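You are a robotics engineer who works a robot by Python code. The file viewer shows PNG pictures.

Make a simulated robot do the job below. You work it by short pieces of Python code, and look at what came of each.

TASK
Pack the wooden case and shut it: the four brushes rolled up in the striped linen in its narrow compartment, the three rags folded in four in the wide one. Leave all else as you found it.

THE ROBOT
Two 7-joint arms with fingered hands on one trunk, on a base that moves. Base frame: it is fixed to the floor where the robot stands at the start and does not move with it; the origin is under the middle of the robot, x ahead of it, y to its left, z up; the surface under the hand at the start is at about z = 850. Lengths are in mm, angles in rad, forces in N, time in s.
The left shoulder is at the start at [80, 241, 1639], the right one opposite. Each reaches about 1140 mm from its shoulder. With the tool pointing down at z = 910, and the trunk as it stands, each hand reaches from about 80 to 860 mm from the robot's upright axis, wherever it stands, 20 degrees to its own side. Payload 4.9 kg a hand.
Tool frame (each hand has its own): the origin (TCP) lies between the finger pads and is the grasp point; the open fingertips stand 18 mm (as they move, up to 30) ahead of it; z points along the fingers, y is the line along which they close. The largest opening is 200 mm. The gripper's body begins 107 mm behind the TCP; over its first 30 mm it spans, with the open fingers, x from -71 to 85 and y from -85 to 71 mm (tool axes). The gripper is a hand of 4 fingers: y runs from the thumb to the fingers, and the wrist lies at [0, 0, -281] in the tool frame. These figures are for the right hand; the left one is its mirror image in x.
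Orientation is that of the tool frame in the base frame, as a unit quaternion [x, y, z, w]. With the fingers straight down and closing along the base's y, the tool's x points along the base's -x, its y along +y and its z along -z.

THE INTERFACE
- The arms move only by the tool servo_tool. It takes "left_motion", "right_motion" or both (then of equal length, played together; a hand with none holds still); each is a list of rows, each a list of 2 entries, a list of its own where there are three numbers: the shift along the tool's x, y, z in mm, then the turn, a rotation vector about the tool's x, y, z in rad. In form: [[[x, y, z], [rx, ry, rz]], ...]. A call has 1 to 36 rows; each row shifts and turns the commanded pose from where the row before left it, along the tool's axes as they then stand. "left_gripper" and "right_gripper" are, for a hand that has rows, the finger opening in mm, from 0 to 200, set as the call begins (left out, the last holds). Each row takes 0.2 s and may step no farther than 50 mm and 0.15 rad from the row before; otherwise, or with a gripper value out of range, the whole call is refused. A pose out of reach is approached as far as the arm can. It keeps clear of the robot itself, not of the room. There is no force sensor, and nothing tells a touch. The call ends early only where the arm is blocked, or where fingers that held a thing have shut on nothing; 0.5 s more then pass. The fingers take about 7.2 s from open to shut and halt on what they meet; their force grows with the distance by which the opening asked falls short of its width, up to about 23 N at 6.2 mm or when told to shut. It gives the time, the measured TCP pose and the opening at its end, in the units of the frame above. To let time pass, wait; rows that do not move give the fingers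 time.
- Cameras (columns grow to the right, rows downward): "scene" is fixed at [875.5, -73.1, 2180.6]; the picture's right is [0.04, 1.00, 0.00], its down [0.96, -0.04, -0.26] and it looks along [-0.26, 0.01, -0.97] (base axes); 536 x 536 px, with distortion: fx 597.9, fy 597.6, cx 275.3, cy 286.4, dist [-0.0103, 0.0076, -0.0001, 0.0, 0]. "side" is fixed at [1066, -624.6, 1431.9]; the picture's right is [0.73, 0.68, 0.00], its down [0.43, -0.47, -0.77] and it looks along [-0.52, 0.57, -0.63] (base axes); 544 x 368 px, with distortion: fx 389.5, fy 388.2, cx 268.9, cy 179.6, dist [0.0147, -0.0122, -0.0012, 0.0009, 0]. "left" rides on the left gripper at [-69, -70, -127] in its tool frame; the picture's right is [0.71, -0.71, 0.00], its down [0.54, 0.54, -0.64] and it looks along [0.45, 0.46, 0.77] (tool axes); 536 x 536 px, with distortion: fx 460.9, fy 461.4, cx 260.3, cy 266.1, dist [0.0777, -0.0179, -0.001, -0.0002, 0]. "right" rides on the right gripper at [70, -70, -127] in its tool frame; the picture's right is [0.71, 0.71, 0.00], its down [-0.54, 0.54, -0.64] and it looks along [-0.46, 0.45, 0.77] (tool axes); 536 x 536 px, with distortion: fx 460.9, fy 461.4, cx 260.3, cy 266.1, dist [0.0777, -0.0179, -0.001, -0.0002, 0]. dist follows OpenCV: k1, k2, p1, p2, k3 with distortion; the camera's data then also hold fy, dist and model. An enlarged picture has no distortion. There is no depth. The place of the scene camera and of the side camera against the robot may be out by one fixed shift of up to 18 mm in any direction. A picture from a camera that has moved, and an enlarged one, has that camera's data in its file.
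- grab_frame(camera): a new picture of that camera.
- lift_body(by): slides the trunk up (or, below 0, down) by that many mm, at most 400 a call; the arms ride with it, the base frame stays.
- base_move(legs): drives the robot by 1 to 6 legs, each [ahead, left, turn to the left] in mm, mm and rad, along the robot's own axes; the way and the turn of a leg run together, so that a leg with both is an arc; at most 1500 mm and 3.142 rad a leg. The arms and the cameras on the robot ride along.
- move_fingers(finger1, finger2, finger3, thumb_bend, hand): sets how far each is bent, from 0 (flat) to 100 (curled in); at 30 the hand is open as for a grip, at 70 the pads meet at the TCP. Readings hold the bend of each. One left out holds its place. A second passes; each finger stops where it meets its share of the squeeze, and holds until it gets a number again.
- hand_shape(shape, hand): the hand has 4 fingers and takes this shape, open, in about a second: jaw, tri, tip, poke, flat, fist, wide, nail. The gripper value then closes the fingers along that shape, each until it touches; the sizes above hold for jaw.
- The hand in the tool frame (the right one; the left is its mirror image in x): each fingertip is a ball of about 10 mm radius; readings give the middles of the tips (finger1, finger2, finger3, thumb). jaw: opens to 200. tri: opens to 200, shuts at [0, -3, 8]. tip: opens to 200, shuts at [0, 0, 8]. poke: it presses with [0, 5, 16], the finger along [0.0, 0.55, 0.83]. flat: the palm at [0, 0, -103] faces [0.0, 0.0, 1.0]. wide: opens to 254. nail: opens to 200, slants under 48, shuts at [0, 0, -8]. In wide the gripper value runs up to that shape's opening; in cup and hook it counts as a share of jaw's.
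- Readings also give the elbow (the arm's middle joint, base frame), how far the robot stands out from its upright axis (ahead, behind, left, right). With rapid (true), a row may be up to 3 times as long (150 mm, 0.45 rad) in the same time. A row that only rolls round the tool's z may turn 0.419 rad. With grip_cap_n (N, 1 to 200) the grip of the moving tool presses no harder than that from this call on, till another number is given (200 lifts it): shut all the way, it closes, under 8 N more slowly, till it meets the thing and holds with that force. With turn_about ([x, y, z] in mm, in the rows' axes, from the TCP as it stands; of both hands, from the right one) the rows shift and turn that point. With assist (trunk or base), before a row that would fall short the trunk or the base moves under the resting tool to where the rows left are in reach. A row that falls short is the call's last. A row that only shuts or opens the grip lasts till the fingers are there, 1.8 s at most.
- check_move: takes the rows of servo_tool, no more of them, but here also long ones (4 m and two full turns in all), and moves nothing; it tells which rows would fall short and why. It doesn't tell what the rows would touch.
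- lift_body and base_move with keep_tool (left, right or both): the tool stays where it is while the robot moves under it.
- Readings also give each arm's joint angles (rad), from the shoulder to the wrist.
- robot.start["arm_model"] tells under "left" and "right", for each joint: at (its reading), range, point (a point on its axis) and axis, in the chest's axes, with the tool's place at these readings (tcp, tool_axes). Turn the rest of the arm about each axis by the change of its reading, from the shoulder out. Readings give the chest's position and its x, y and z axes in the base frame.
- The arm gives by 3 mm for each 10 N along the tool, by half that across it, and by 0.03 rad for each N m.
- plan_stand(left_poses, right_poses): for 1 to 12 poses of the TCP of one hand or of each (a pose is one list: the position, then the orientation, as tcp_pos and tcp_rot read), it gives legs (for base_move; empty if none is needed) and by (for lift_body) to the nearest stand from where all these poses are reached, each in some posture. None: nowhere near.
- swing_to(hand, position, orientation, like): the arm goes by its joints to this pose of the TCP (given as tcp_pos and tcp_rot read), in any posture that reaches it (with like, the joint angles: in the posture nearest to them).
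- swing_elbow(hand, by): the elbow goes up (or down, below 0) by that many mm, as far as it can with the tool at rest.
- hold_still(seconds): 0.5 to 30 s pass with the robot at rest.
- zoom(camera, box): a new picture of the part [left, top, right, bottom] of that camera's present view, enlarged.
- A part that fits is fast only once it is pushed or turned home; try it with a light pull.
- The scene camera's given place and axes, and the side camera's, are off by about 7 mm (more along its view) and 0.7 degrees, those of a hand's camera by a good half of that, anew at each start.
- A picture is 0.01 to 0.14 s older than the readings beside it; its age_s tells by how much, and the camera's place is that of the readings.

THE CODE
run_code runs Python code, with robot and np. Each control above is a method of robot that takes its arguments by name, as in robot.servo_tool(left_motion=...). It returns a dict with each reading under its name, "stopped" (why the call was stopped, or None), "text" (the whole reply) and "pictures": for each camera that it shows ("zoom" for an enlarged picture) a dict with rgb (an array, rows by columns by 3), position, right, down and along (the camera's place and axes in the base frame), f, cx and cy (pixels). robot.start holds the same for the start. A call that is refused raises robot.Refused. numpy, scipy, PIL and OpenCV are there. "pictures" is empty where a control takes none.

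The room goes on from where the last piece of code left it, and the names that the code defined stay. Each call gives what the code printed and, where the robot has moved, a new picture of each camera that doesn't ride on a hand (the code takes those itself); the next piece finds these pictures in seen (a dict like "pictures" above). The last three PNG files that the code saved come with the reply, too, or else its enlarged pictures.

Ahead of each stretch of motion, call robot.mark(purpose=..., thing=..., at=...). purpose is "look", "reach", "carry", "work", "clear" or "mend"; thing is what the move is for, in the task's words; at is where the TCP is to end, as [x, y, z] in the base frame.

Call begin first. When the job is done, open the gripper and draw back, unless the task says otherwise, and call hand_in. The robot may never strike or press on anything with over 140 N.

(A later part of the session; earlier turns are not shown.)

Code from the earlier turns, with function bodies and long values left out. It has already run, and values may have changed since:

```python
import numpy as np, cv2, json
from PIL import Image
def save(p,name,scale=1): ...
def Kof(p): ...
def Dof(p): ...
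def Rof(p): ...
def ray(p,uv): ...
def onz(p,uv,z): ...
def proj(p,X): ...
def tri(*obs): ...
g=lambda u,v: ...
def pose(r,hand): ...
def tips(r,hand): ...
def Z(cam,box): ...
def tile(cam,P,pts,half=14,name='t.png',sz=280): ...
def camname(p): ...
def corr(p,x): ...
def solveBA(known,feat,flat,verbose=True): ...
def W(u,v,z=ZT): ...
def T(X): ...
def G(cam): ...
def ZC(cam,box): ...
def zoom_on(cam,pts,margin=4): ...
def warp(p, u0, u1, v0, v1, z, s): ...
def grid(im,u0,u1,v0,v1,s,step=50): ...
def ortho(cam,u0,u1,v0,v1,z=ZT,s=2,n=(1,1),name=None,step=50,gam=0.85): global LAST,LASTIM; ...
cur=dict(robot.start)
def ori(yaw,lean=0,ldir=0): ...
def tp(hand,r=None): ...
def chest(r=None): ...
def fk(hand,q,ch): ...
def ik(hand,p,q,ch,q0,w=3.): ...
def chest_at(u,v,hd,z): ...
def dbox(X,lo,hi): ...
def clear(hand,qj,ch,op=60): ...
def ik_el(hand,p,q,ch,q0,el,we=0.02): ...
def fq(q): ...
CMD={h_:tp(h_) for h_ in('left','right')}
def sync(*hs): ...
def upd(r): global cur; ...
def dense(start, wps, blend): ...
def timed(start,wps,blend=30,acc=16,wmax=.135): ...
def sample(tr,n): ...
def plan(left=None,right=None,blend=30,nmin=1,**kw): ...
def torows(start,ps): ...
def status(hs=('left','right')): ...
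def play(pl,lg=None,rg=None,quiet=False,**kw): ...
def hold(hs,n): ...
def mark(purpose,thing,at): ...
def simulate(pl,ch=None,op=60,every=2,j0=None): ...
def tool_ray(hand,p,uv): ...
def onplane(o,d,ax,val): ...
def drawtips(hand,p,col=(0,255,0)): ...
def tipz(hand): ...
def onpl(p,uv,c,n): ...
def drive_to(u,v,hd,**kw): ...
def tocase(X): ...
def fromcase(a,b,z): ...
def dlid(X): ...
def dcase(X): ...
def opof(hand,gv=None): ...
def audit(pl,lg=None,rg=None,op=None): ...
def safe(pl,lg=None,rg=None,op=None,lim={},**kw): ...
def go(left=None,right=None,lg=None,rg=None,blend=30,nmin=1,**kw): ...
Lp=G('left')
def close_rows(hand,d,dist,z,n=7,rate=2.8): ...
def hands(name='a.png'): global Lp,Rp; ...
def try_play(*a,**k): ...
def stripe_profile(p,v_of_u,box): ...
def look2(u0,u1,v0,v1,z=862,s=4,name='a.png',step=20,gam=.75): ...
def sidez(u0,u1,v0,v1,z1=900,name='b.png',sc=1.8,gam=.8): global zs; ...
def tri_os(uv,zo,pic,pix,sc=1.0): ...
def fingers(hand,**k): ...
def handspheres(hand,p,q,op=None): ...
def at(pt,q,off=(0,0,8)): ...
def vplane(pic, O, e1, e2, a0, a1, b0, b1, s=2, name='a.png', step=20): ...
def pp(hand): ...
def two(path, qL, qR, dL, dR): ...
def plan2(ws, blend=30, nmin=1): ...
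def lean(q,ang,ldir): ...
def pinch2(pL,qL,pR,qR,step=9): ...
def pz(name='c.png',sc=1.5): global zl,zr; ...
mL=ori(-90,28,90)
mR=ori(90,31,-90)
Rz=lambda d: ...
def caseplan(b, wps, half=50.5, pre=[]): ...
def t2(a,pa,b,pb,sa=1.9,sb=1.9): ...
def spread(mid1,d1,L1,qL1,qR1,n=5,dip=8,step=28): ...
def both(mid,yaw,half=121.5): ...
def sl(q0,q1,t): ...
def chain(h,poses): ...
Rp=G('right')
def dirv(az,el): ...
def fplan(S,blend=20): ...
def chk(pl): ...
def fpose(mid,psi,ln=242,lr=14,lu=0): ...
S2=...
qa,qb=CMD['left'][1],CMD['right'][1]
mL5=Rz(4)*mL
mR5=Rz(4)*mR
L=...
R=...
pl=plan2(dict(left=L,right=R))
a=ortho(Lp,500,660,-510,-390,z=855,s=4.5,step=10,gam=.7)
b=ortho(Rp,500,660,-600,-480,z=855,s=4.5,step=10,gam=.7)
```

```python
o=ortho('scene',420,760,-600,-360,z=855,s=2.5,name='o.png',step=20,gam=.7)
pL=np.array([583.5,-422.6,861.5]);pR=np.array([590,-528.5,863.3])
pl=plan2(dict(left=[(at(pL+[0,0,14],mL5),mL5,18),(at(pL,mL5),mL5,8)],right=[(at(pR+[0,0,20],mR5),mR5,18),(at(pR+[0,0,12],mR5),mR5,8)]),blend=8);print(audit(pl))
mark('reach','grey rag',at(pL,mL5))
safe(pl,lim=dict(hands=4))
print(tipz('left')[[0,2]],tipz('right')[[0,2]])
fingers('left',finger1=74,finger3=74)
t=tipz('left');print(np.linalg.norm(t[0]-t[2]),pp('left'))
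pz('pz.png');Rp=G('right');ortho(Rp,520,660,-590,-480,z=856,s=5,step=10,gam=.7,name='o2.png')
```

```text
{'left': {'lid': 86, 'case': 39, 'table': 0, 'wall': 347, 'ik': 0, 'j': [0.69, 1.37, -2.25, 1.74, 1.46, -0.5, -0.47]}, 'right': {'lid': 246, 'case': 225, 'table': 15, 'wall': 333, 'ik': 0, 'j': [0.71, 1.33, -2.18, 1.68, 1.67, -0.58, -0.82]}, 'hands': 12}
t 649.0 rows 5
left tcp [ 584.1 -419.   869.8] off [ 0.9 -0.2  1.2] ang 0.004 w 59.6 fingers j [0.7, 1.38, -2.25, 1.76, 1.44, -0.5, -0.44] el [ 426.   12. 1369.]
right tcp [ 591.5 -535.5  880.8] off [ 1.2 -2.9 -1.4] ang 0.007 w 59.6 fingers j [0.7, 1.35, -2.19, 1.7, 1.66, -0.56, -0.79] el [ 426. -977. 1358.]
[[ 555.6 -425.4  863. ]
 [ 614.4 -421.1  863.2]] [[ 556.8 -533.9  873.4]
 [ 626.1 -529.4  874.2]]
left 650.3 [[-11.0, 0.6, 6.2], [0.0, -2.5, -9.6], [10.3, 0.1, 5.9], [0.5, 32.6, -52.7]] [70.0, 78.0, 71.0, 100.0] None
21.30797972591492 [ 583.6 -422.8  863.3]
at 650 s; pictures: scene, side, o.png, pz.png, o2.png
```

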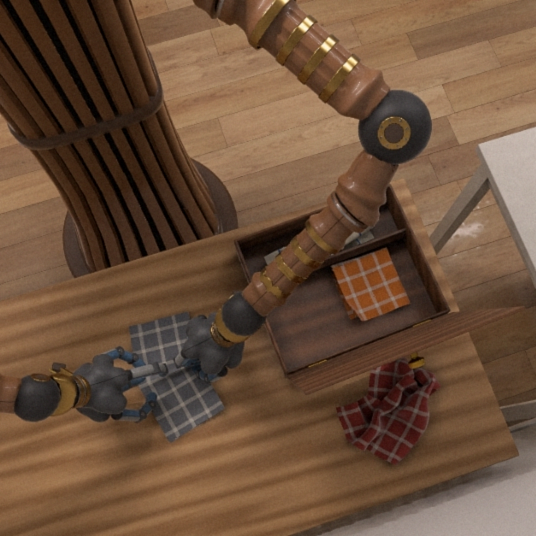

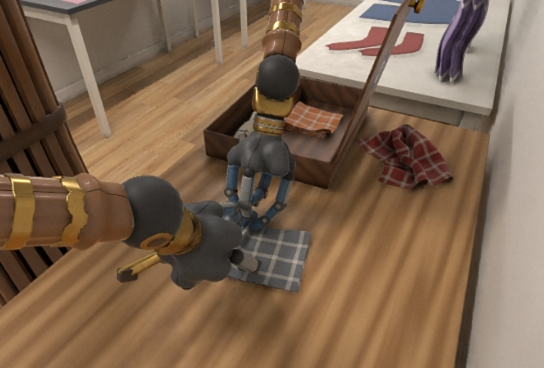

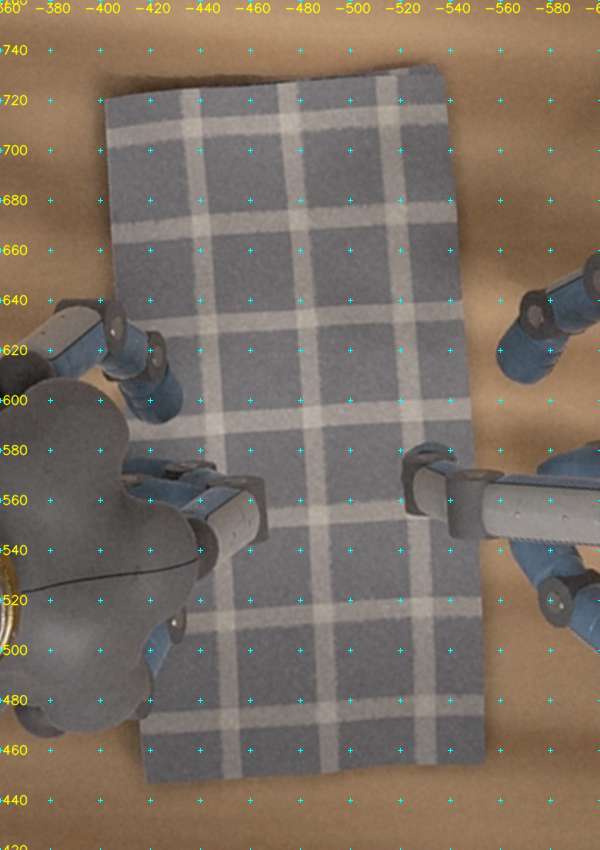

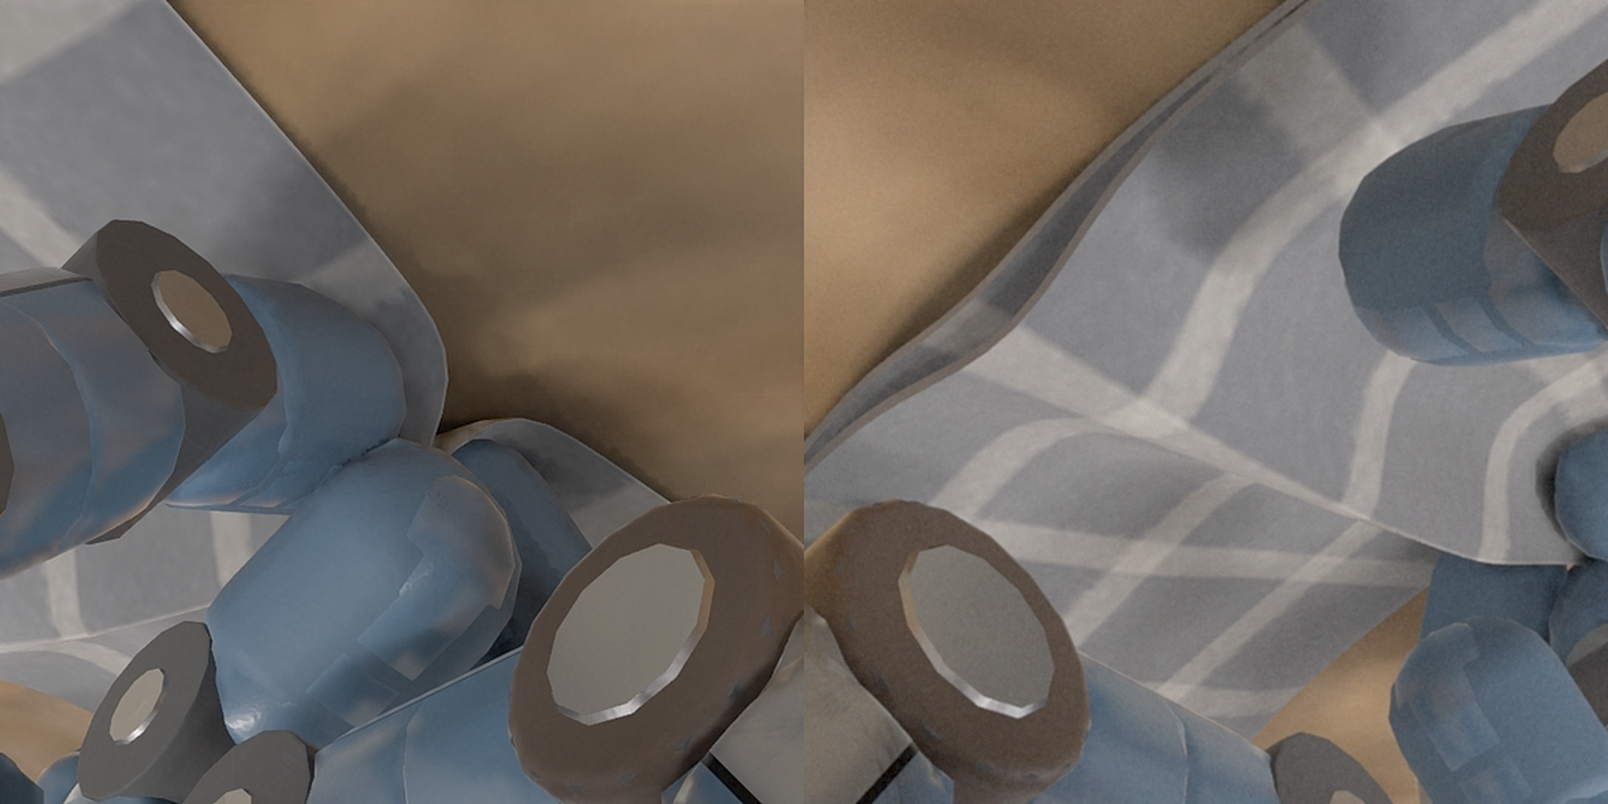

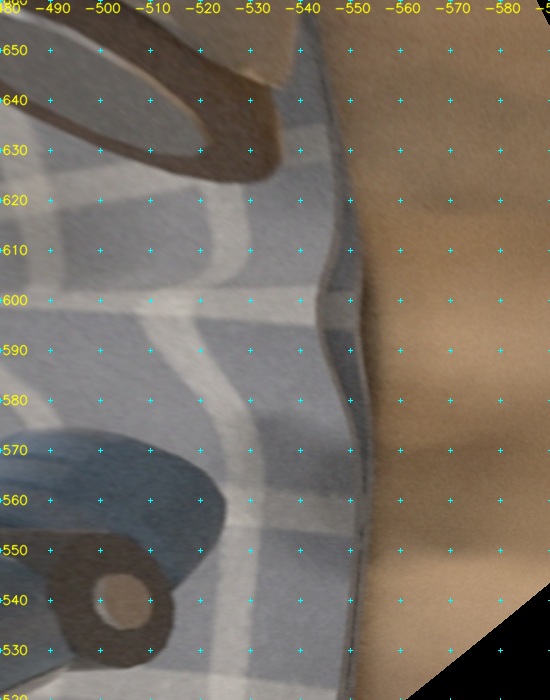

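```python
pR=np.array([590.5,-527.8,863.3])
mark('reach','grey rag',at(pR,mR5))
go(right=[(at(pR,mR5),mR5,8)],lim=dict(hands=4))
print(tipz('right')[[0,2]])
fingers('right',finger1=74,finger3=74)
t=tipz('right');print(np.linalg.norm(t[0]-t[2]),pp('right'))
pz('pz.png')
```

```text
t 651.2 rows 2
right tcp [ 592.7 -535.4  870.1] off [ 1.9 -3.5 -0.1] ang 0.006 w 59.4 fingers j [0.7, 1.32, -2.19, 1.67, 1.66, -0.56, -0.81] el [ 425. -975. 1348.]
[[ 558.1 -532.8  863.4]
 [ 626.  -528.3  863.7]]
right 652.5 [[17.1, 1.2, 7.7], [-0.2, 49.2, 7.8], [-16.0, 0.8, 8.8], [-0.3, 35.0, -47.6]] [67.0, 54.0, 68.0, 99.0] None
33.120688398643026 [ 592.  -530.   863.3]
at 653 s; pictures: scene, side, pz.png
```

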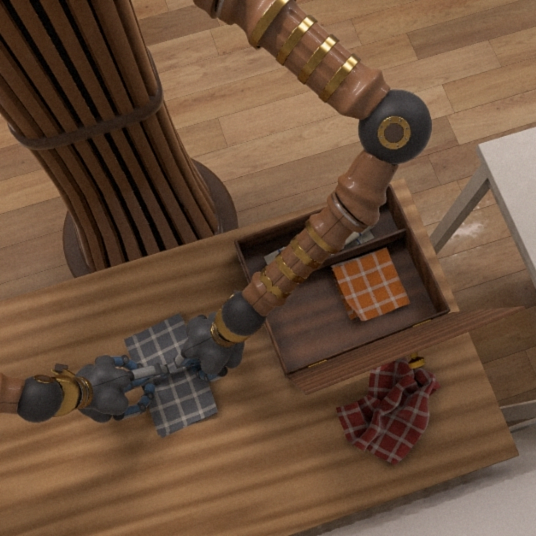

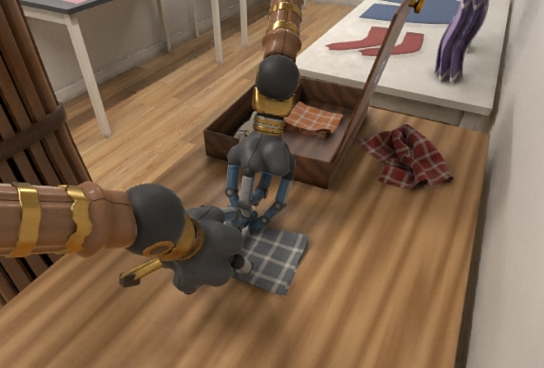

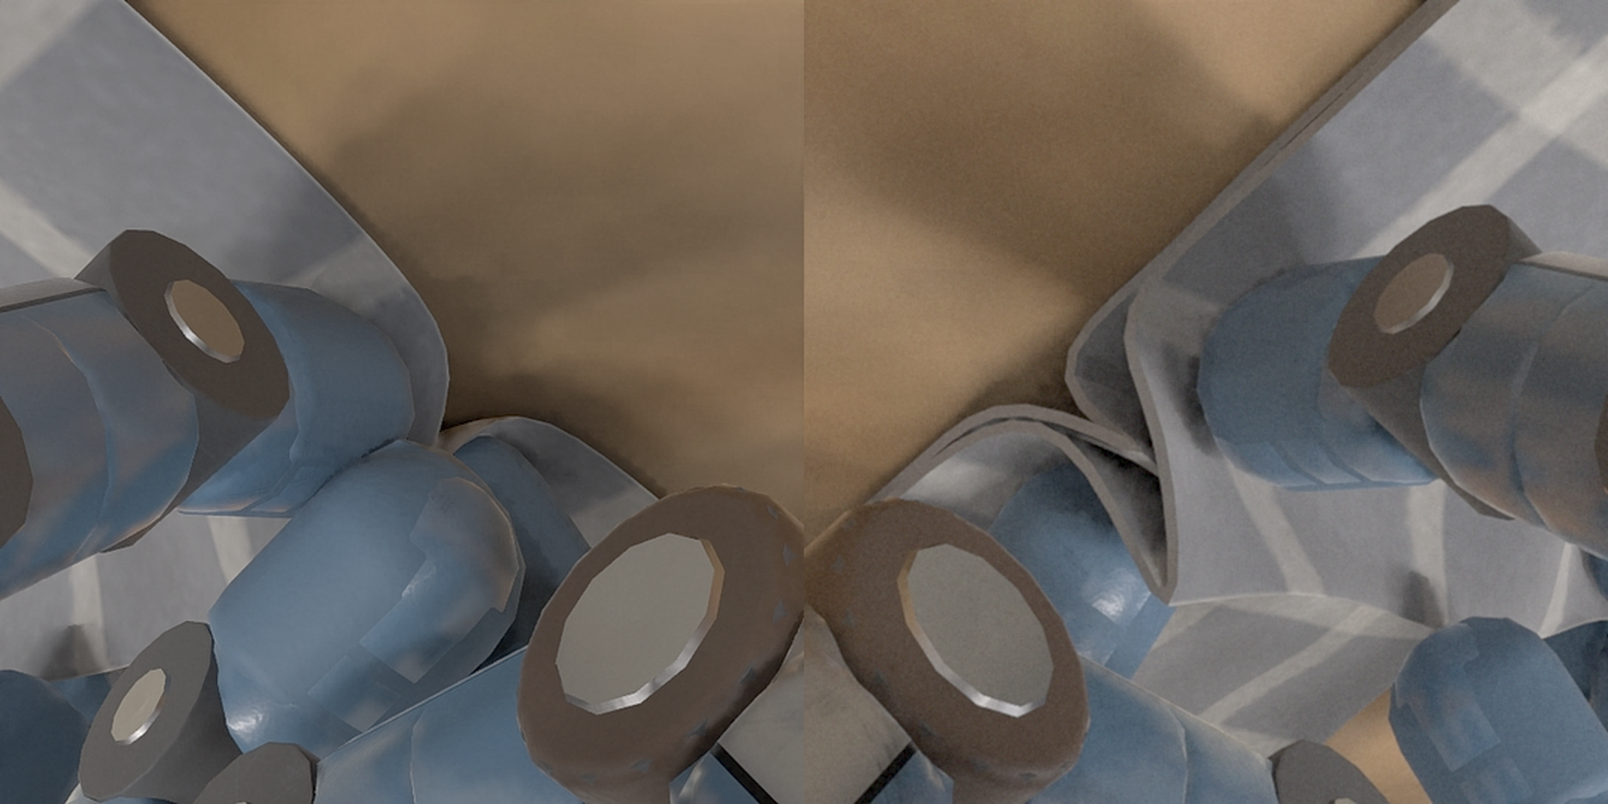

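```python
fingers('right',finger1=74,finger3=74)
t=tipz('right');print(np.linalg.norm(t[0]-t[2]),pp('right'))
zr=ZC('right',[190,160,330,300]);save((255*(zr['rgb']/255.)**.55).astype(np.uint8),'r.png',1.6)
```

```text
right 654.3 [[10.6, 0.9, 6.8], [-0.2, 49.2, 7.8], [-13.0, 1.4, 7.1], [0.3, 33.9, -50.1]] [70.0, 54.0, 70.0, 100.0] None
23.607202290826482 [ 594.  -530.5  864.5]
at 654 s; pictures: scene, side, r.png
```

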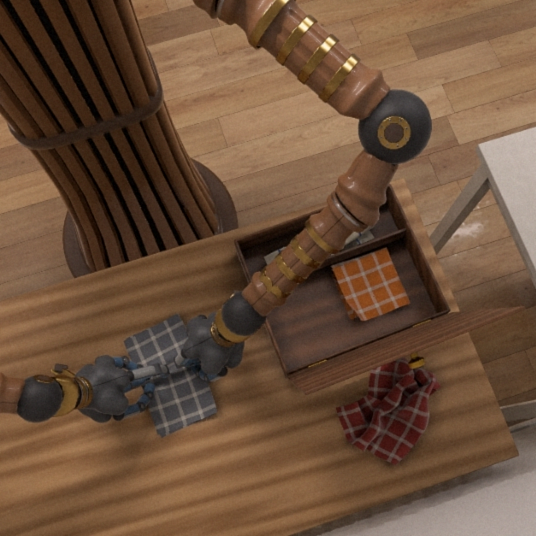

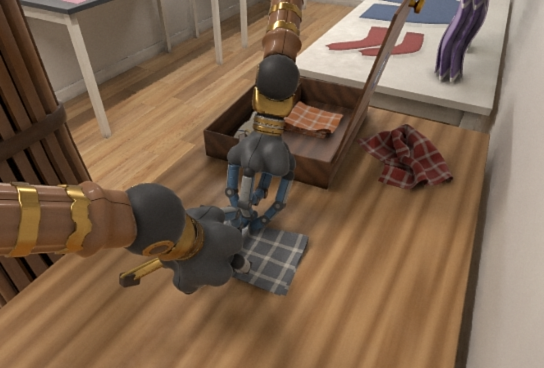

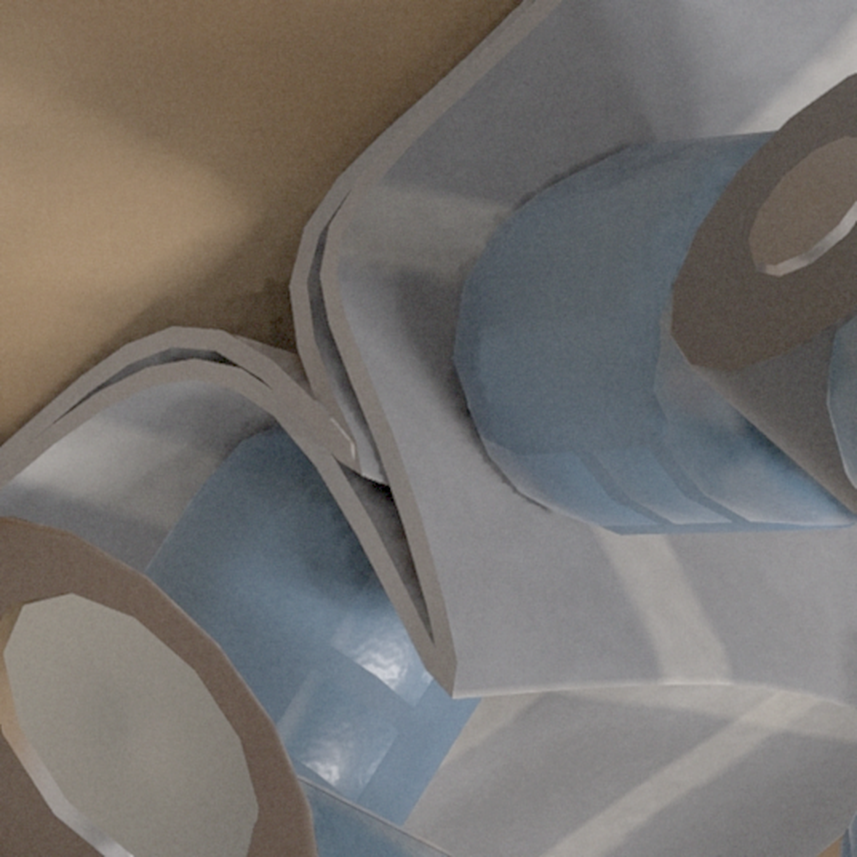

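```python
mark('work','grey rag',(592,-533,900))
cL,cR=CMD['left'],CMD['right']
go(left=[(cL[0]+[0,0,30],cL[1],12)],right=[(cR[0]+[0,0,30],cR[1],12)],lim=dict(hands=4))
for h in('left','right'):
    t=tipz(h);print(h,np.linalg.norm(t[0]-t[2]),cur[h+'_bend'],pp(h))
pz('pz.png')
```

```text
t 656.1 rows 3
left tcp [ 584.1 -419.6  898.3] off [ 0.8 -0.8 -0.3] ang 0.004 w 54.2 fingers j [0.71, 1.42, -2.23, 1.81, 1.44, -0.52, -0.41] el [ 427.   19. 1389.]
right tcp [ 593.1 -533.5  899.2] off [ 2.3 -1.5 -1. ] ang 0.007 w 52.1 fingers j [0.71, 1.38, -2.18, 1.73, 1.66, -0.57, -0.76] el [ 429. -980. 1371.]
left 19.71344718713599 [71.0, 79.0, 70.0, 100.0] [ 584.6 -422.2  892.9]
right 22.100452484055644 [70.0, 54.0, 70.0, 100.0] [ 592.6 -530.1  892.9]
at 656 s; pictures: scene, side, pz.png
```

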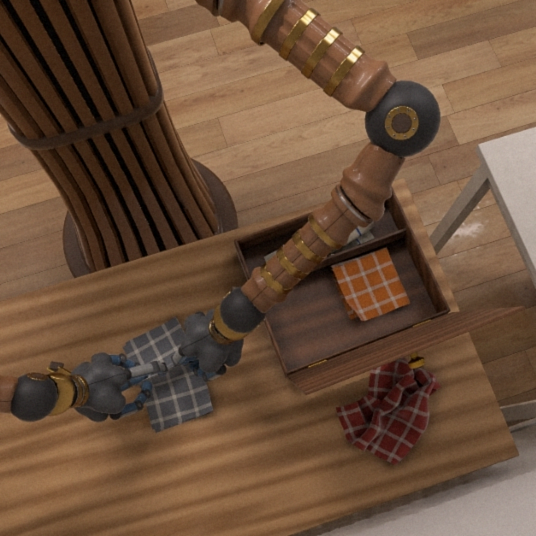

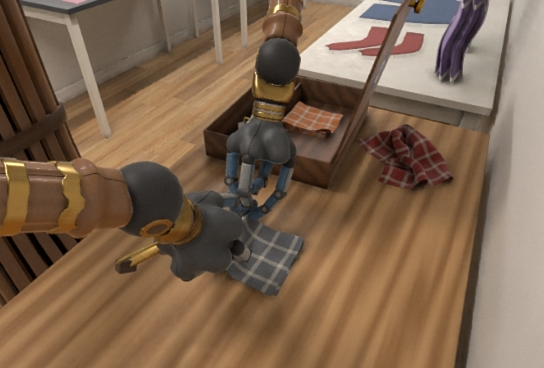

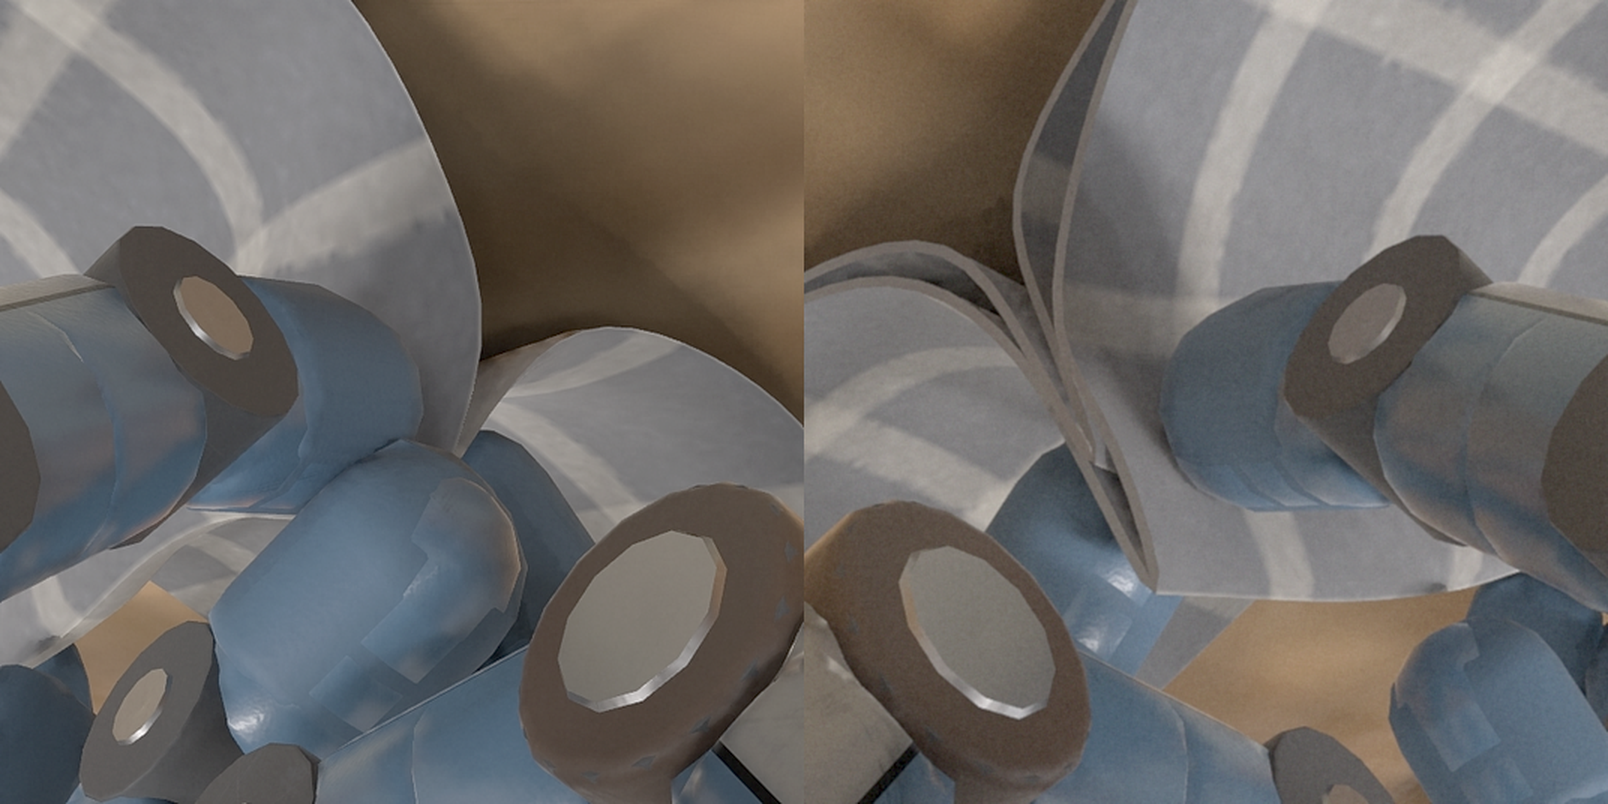

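```python
def mpose(mid,yaw=0,half=52.5):
    rz=Rz(yaw);d=rz.apply([0,1,0]);qa,qb=rz*mL,rz*mR
    return (at(np.array(mid)+d*half,qa,(0,0,7)),qa),(at(np.array(mid)-d*half+[0,0,2],qb,(0,0,7)),qb)
L=[];R=[]
for m,y,s in [((586,-475,980),3,25),((575,-460,1078),0,30)]:
    a,b=mpose(m,y);L.append((*a,s));R.append((*b,s))
pl=plan2(dict(left=L,right=R));print(audit(pl))
mark('work','grey rag',(575,-516,1086))
safe(pl,lim=dict(hands=4))
sidez(500,660,-560,-380,1100,'s.png',1.8,.7);hands('h.png')
```

```text
{'left': {'lid': 93, 'case': 66, 'table': 45, 'wall': 358, 'ik': 0, 'j': [0.83, 1.67, -2.0, 2.04, 1.72, -0.7, -0.52]}, 'right': {'lid': 247, 'case': 227, 'table': 46, 'wall': 343, 'ik': 0, 'j': [0.77, 1.66, -2.01, 2.03, 1.72, -0.63, -0.47]}, 'hands': 13}
t 659.1 rows 9
left tcp [ 575.8 -404.9 1083.3] off [ 0.8 -0.7 -0.9] ang 0.008 w 53.5 fingers j [0.83, 1.7, -2.0, 2.05, 1.73, -0.69, -0.51] el [ 402.   60. 1514.]
right tcp [ 576.4 -517.4 1084.8] off [ 1.4 -1.3 -1.2] ang 0.004 w 51.2 fingers j [0.76, 1.68, -2.01, 2.04, 1.72, -0.63, -0.46] el [  425. -1006.  1508.]
at 660 s; pictures: scene, side, s.png, h.png
```

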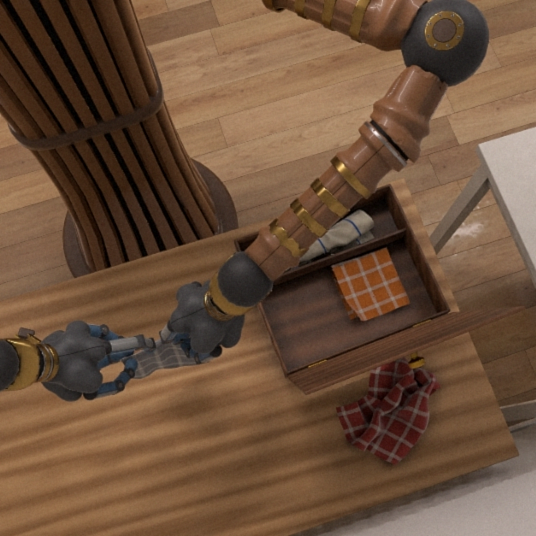

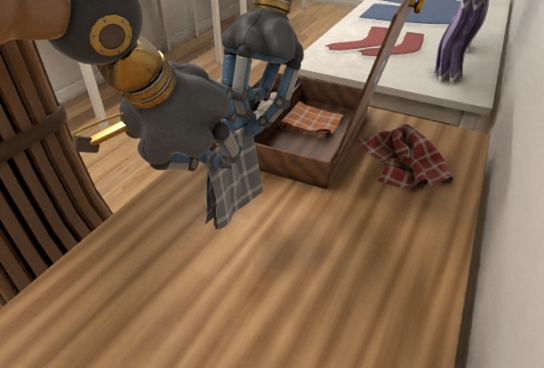

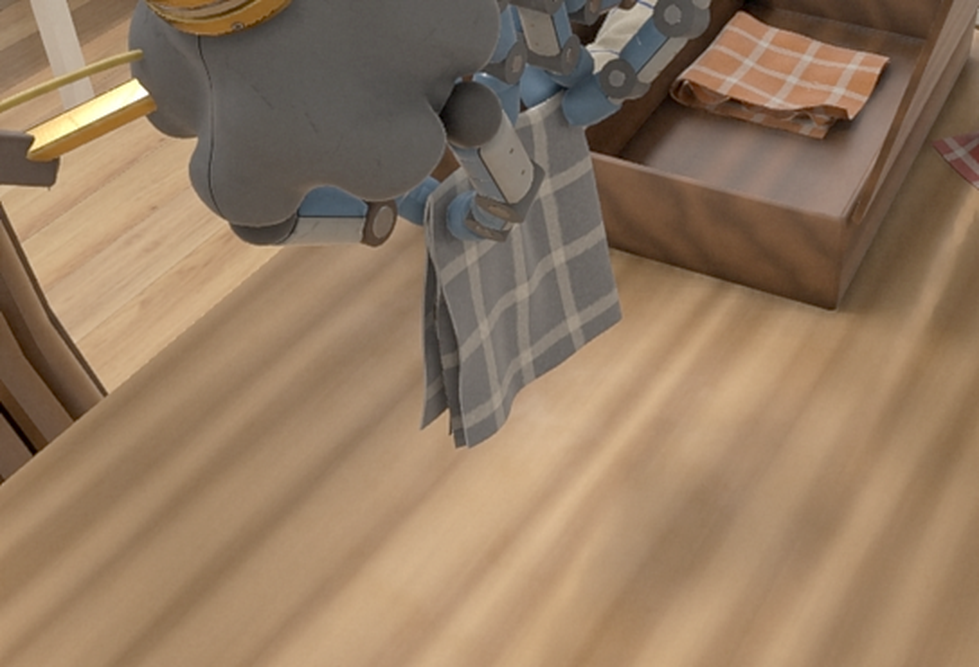

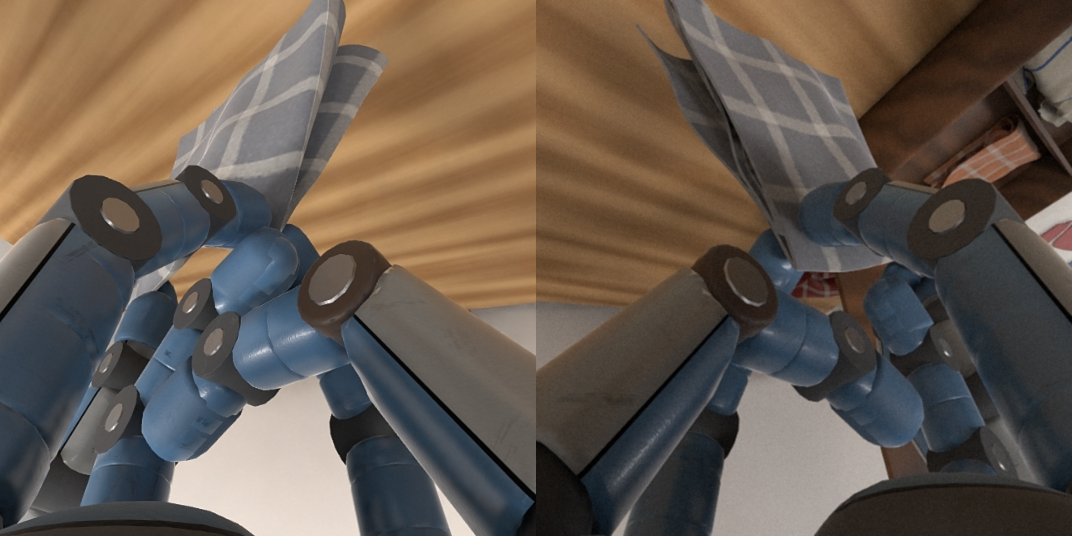

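```python
sidez(540,610,-550,-480,1040,'s.png',1.6,.6)
zs=zoom_on('side',[W(a,b,c) for a in(545,605) for b in(-540,-500) for c in(930,1060)],margin=0);save((255*(zs['rgb']/255.)**.6).astype(np.uint8),'s.png',1.6)
zr=ZC('right',[70,0,300,230]);save((255*(zr['rgb']/255.)**.55).astype(np.uint8),'r.png',1.6)
zl=ZC('left',[200,0,430,230]);save((255*(zl['rgb']/255.)**.55).astype(np.uint8),'l.png',1.6)
```

```text
at 663 s; pictures: s.png, r.png, l.png
```

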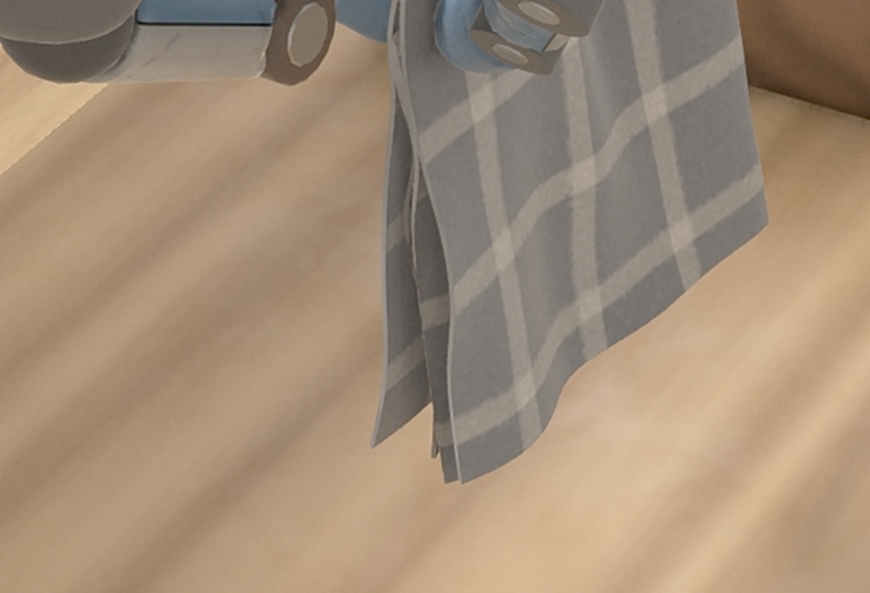

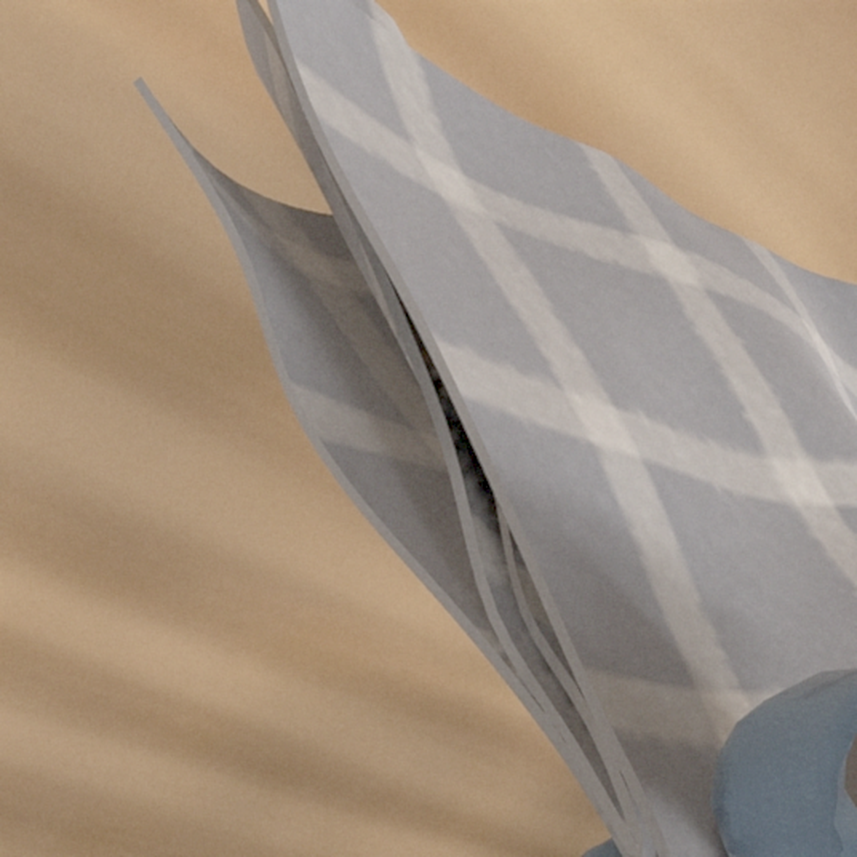

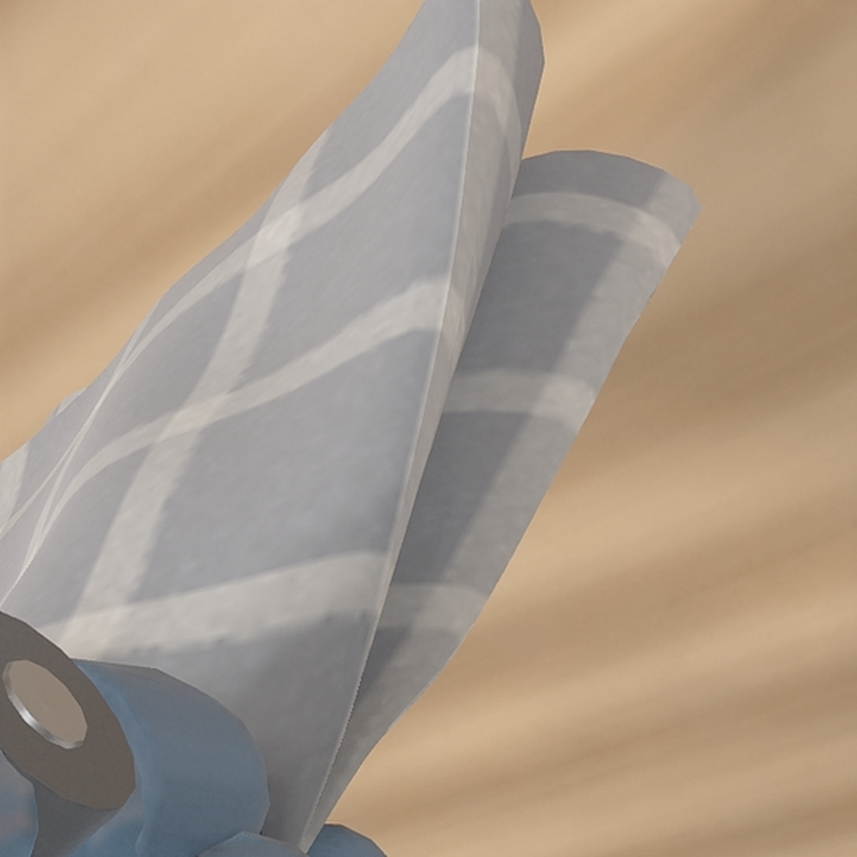

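```python
for end,la in(((100,903),22),((95,905),18),((95,905),26),((105,910),28),((100,900),32)):
    wps=[(-62,1075,0,40),(-62,1022,0,22),(-25,1005,5,22),(20,970,10,22),(62,932,la-5,20),(end[0],end[1],la,14)]
    pl=caseplan(-68,wps,half=52.5,pre=[((520,-300,1080),40)]);a=audit(pl);print(end,la,a,len(pl['left']))
chk(pl)
ortho('scene',340,700,-270,150,z=905,s=2.2,name='o.png',step=50,gam=.6)
```

```text
(100, 903) 22 {'left': {'lid': 16, 'case': 19, 'table': 40, 'wall': 347, 'ik': 0, 'j': [1.42, 1.32, -2.12, 1.7, 1.71, -0.59, -1.54]}, 'right': {'lid': 15, 'case': 4, 'table': 41, 'wall': 340, 'ik': 0, 'j': [-0.0, 1.32, -2.07, 1.47, 0.71, -0.57, 0.33]}, 'hands': 12} 23
(95, 905) 18 {'left': {'lid': 16, 'case': 23, 'table': 43, 'wall': 347, 'ik': 0, 'j': [1.39, 1.34, -2.11, 1.69, 1.75, -0.64, -1.51]}, 'right': {'lid': 16, 'case': 6, 'table': 44, 'wall': 340, 'ik': 0, 'j': [-0.01, 1.35, -2.08, 1.45, 0.87, -0.53, 0.26]}, 'hands': 12} 23
(95, 905) 26 {'left': {'lid': 26, 'case': 27, 'table': 42, 'wall': 356, 'ik': 0, 'j': [1.46, 1.31, -2.13, 1.74, 1.66, -0.52, -1.55]}, 'right': {'lid': 25, 'case': 5, 'table': 42, 'wall': 349, 'ik': 0, 'j': [0.01, 1.29, -2.06, 1.51, 0.56, -0.64, 0.4]}, 'hands': 12} 23
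(105, 910) 28 {'left': {'lid': 19, 'case': 20, 'table': 46, 'wall': 348, 'ik': 0, 'j': [1.47, 1.31, -2.12, 1.74, 1.65, -0.5, -1.56]}, 'right': {'lid': 19, 'case': 9, 'table': 47, 'wall': 341, 'ik': 0, 'j': [0.01, 1.29, -2.05, 1.51, 0.52, -0.65, 0.41]}, 'hands': 12} 24
(100, 900) 32 {'left': {'lid': 27, 'case': 20, 'table': 34, 'wall': 358, 'ik': 0, 'j': [1.51, 1.27, -2.14, 1.75, 1.61, -0.44, -1.61]}, 'right': {'lid': 27, 'case': 0, 'table': 35, 'wall': 351, 'ik': 0, 'j': [0.02, 1.24, -2.05, 1.52, 0.37, -0.7, 0.46]}, 'hands': 12} 24
every row is in reach
at 663 s; pictures: scene, side, o.png
```

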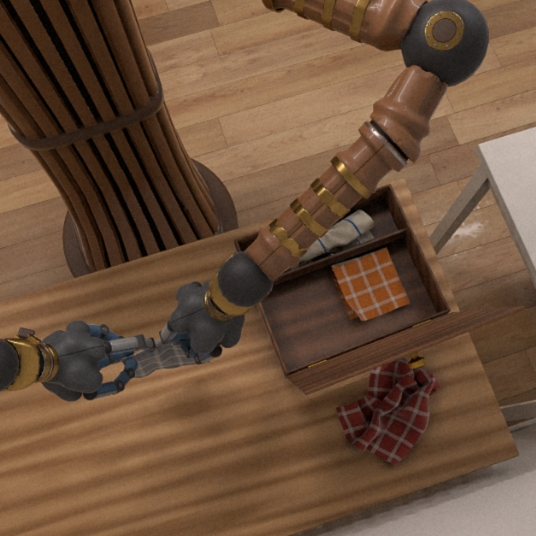

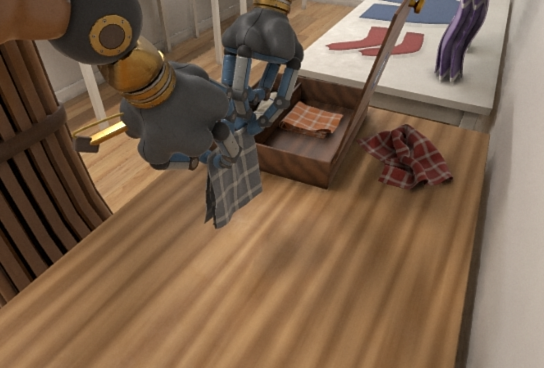

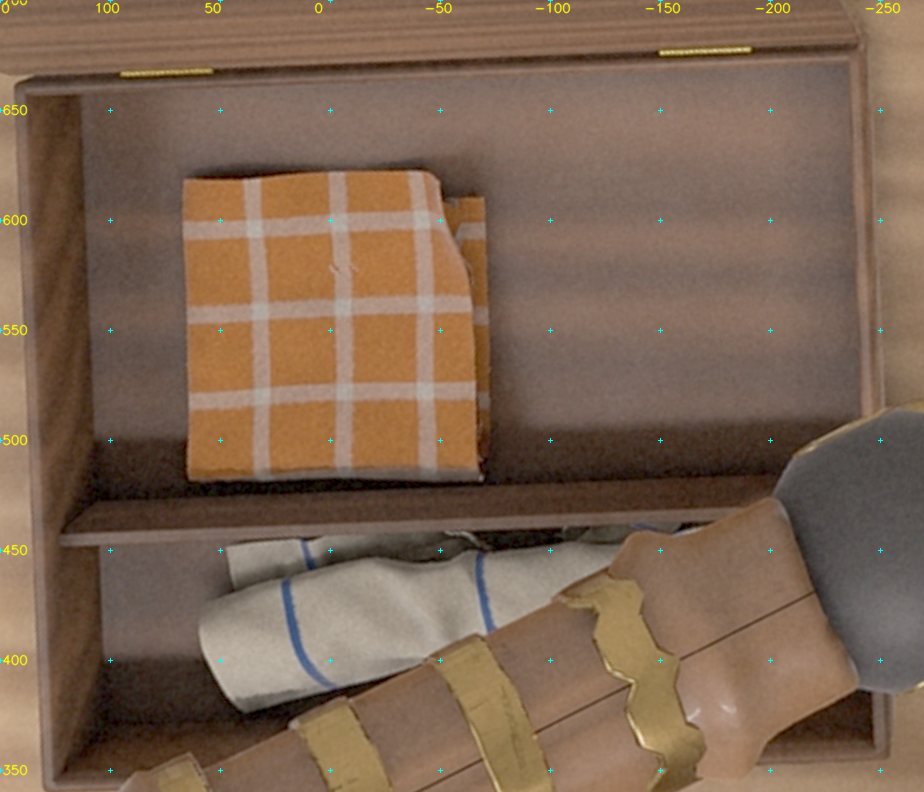

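```python
def caseplan2(b,wps,half=52.5,pre=[],roll=8):
    rz=Rz(2.4);L=[];R=[]
    for p,s in pre:
        a_,b_=mpose(p,1.2,half);L.append((*a_,s));R.append((*b_,s))
    for a,z,la,s in wps:
        qa=lean(lean(rz*mL,roll,92.4),la,182.4);qb=lean(lean(rz*mR,roll,92.4),la,182.4)
        L.append((at(fromcase(a,b+half,z),qa,(0,0,7)),qa,s));R.append((at(fromcase(a,b-half,z+2),qb,(0,0,7)),qb,s))
    return plan2(dict(left=L,right=R))
for b,end,la,roll in((-72,(95,900),16,8),(-72,(95,895),18,10),(-72,(92,895),15,12)):
    wps=[(-62,1075,0,40),(-62,1022,0,22),(-25,1003,4,22),(20,962,8,22),(62,918,la-4,20),(end[0],end[1],la,14)]
    pl=caseplan2(b,wps,pre=[((500,-300,1080),40)],roll=roll);a=audit(pl);print(end,la,a,len(pl['left']))
print(robot.start.keys())
# is the case still where I think it is?
o=ortho('scene',330,700,-270,150,z=921,s=2.2,step=50,gam=.6)
def px(p): return (int((150-p[1])*2.2),int((700-p[0])*2.2))
o=np.ascontiguousarray(o)
import cv2
for a_,b_ in((-161,-191),(-161,191),(161,-191),(161,191),(-46,183),(-46,-183)): cv2.circle(o,px(fromcase(a_,b_,921)),4,(0,255,0),1)
Image.fromarray(o).save('o.png')
```

```text
(95, 900) 16 {'left': {'lid': 11, 'case': 21, 'table': 38, 'wall': 345, 'ik': 0, 'j': [1.41, 1.24, -2.03, 1.56, 1.94, -0.8, -1.75]}, 'right': {'lid': 14, 'case': 8, 'table': 39, 'wall': 339, 'ik': 0, 'j': [-0.1, 1.41, -2.12, 1.4, 1.06, -0.62, 0.21]}, 'hands': 13} 23
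(95, 895) 18 {'left': {'lid': 12, 'case': 19, 'table': 33, 'wall': 346, 'ik': 0, 'j': [1.44, 1.2, -2.01, 1.54, 1.96, -0.81, -1.83]}, 'right': {'lid': 16, 'case': 6, 'table': 33, 'wall': 342, 'ik': 0, 'j': [-0.13, 1.41, -2.14, 1.4, 1.01, -0.66, 0.27]}, 'hands': 13} 23
(92, 895) 15 {'left': {'lid': 11, 'case': 16, 'table': 33, 'wall': 346, 'ik': 0, 'j': [1.42, 1.19, -1.99, 1.49, 2.01, -0.88, -1.85]}, 'right': {'lid': 15, 'case': 8, 'table': 34, 'wall': 342, 'ik': 0, 'j': [-0.15, 1.43, -2.14, 1.36, 1.15, -0.67, 0.18]}, 'hands': 13} 23
dict_keys(['stopped', 'text', 'time_s', 'left_tcp_pos', 'left_tcp_rot', 'left_gripper_width', 'left_shape', 'left_bend', 'left_fingertips', 'left_joint angles', 'left_elbow', 'right_tcp_pos', 'right_tcp_rot', 'right_gripper_width', 'right_shape', 'right_bend', 'right_fingertips', 'right_joint angles', 'right_elbow', 'trunk travel left (down, up)', 'robot x, y, heading', 'stands out', 'chest position', 'chest axes', 'pictures', 'arm_model'])
at 663 s; pictures: o.png
```

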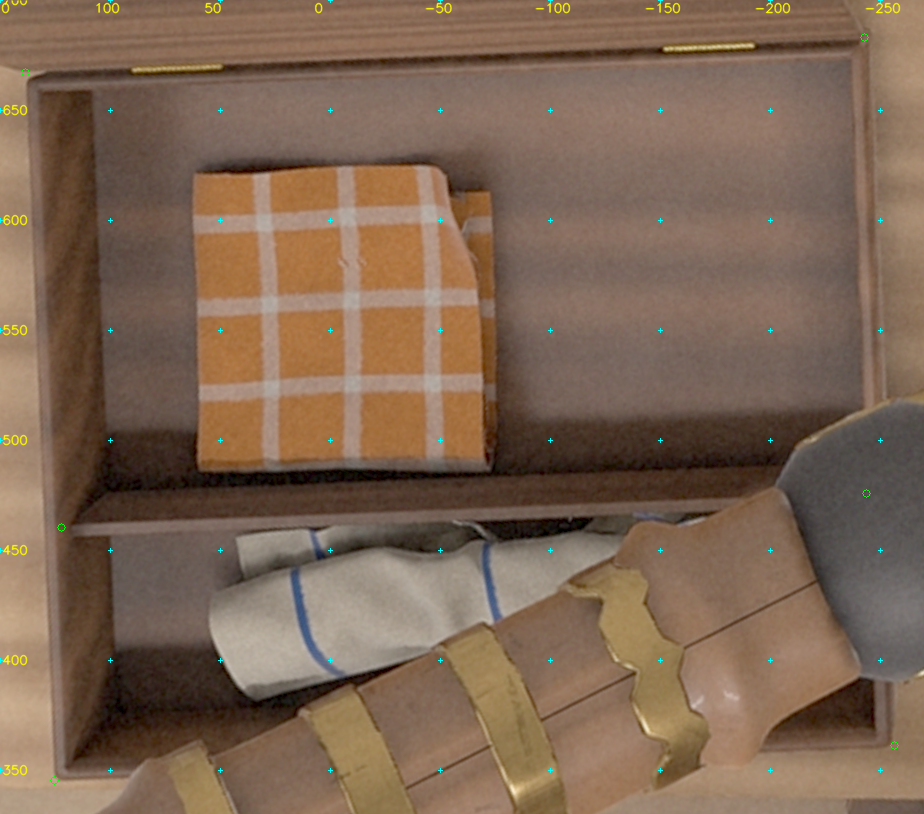

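```python
wps=[(-62,1072,0,40),(-62,1022,0,22),(-25,1003,4,22),(20,962,9,22)]
pl=caseplan2(-71,wps,pre=[((495,-300,1080),40)],roll=9);print(audit(pl));assert chk(pl)
mark('carry','grey rag',fromcase(93,-125,906))
safe(pl,lim=dict(hands=4))
sidez(400,680,-240,20,980,'s.png',1.8,.6);hands('h.png')
```

```text
{'left': {'lid': 90, 'case': 48, 'table': 102, 'wall': 369, 'ik': 0, 'j': [1.52, 1.38, -2.06, 1.78, 1.97, -0.87, -1.61]}, 'right': {'lid': 93, 'case': 50, 'table': 102, 'wall': 368, 'ik': 0, 'j': [-0.07, 1.51, -2.07, 1.61, 1.19, -0.73, 0.26]}, 'hands': 13}
every row is in reach
t 667.8 rows 18
left tcp [535.5 -73.  968. ] off [ 1.8 -0.6  0.5] ang 0.006 w 54.0 fingers j [1.52, 1.38, -2.06, 1.79, 1.97, -0.85, -1.6] el [ 130.  189. 1377.]
right tcp [ 541.8 -186.3  968. ] off [ 3.6 -2.1 -2.4] ang 0.006 w 52.3 fingers j [-0.07, 1.51, -2.08, 1.62, 1.17, -0.72, 0.28] el [ 516. -656. 1432.]
at 668 s; pictures: scene, side, s.png, h.png
```

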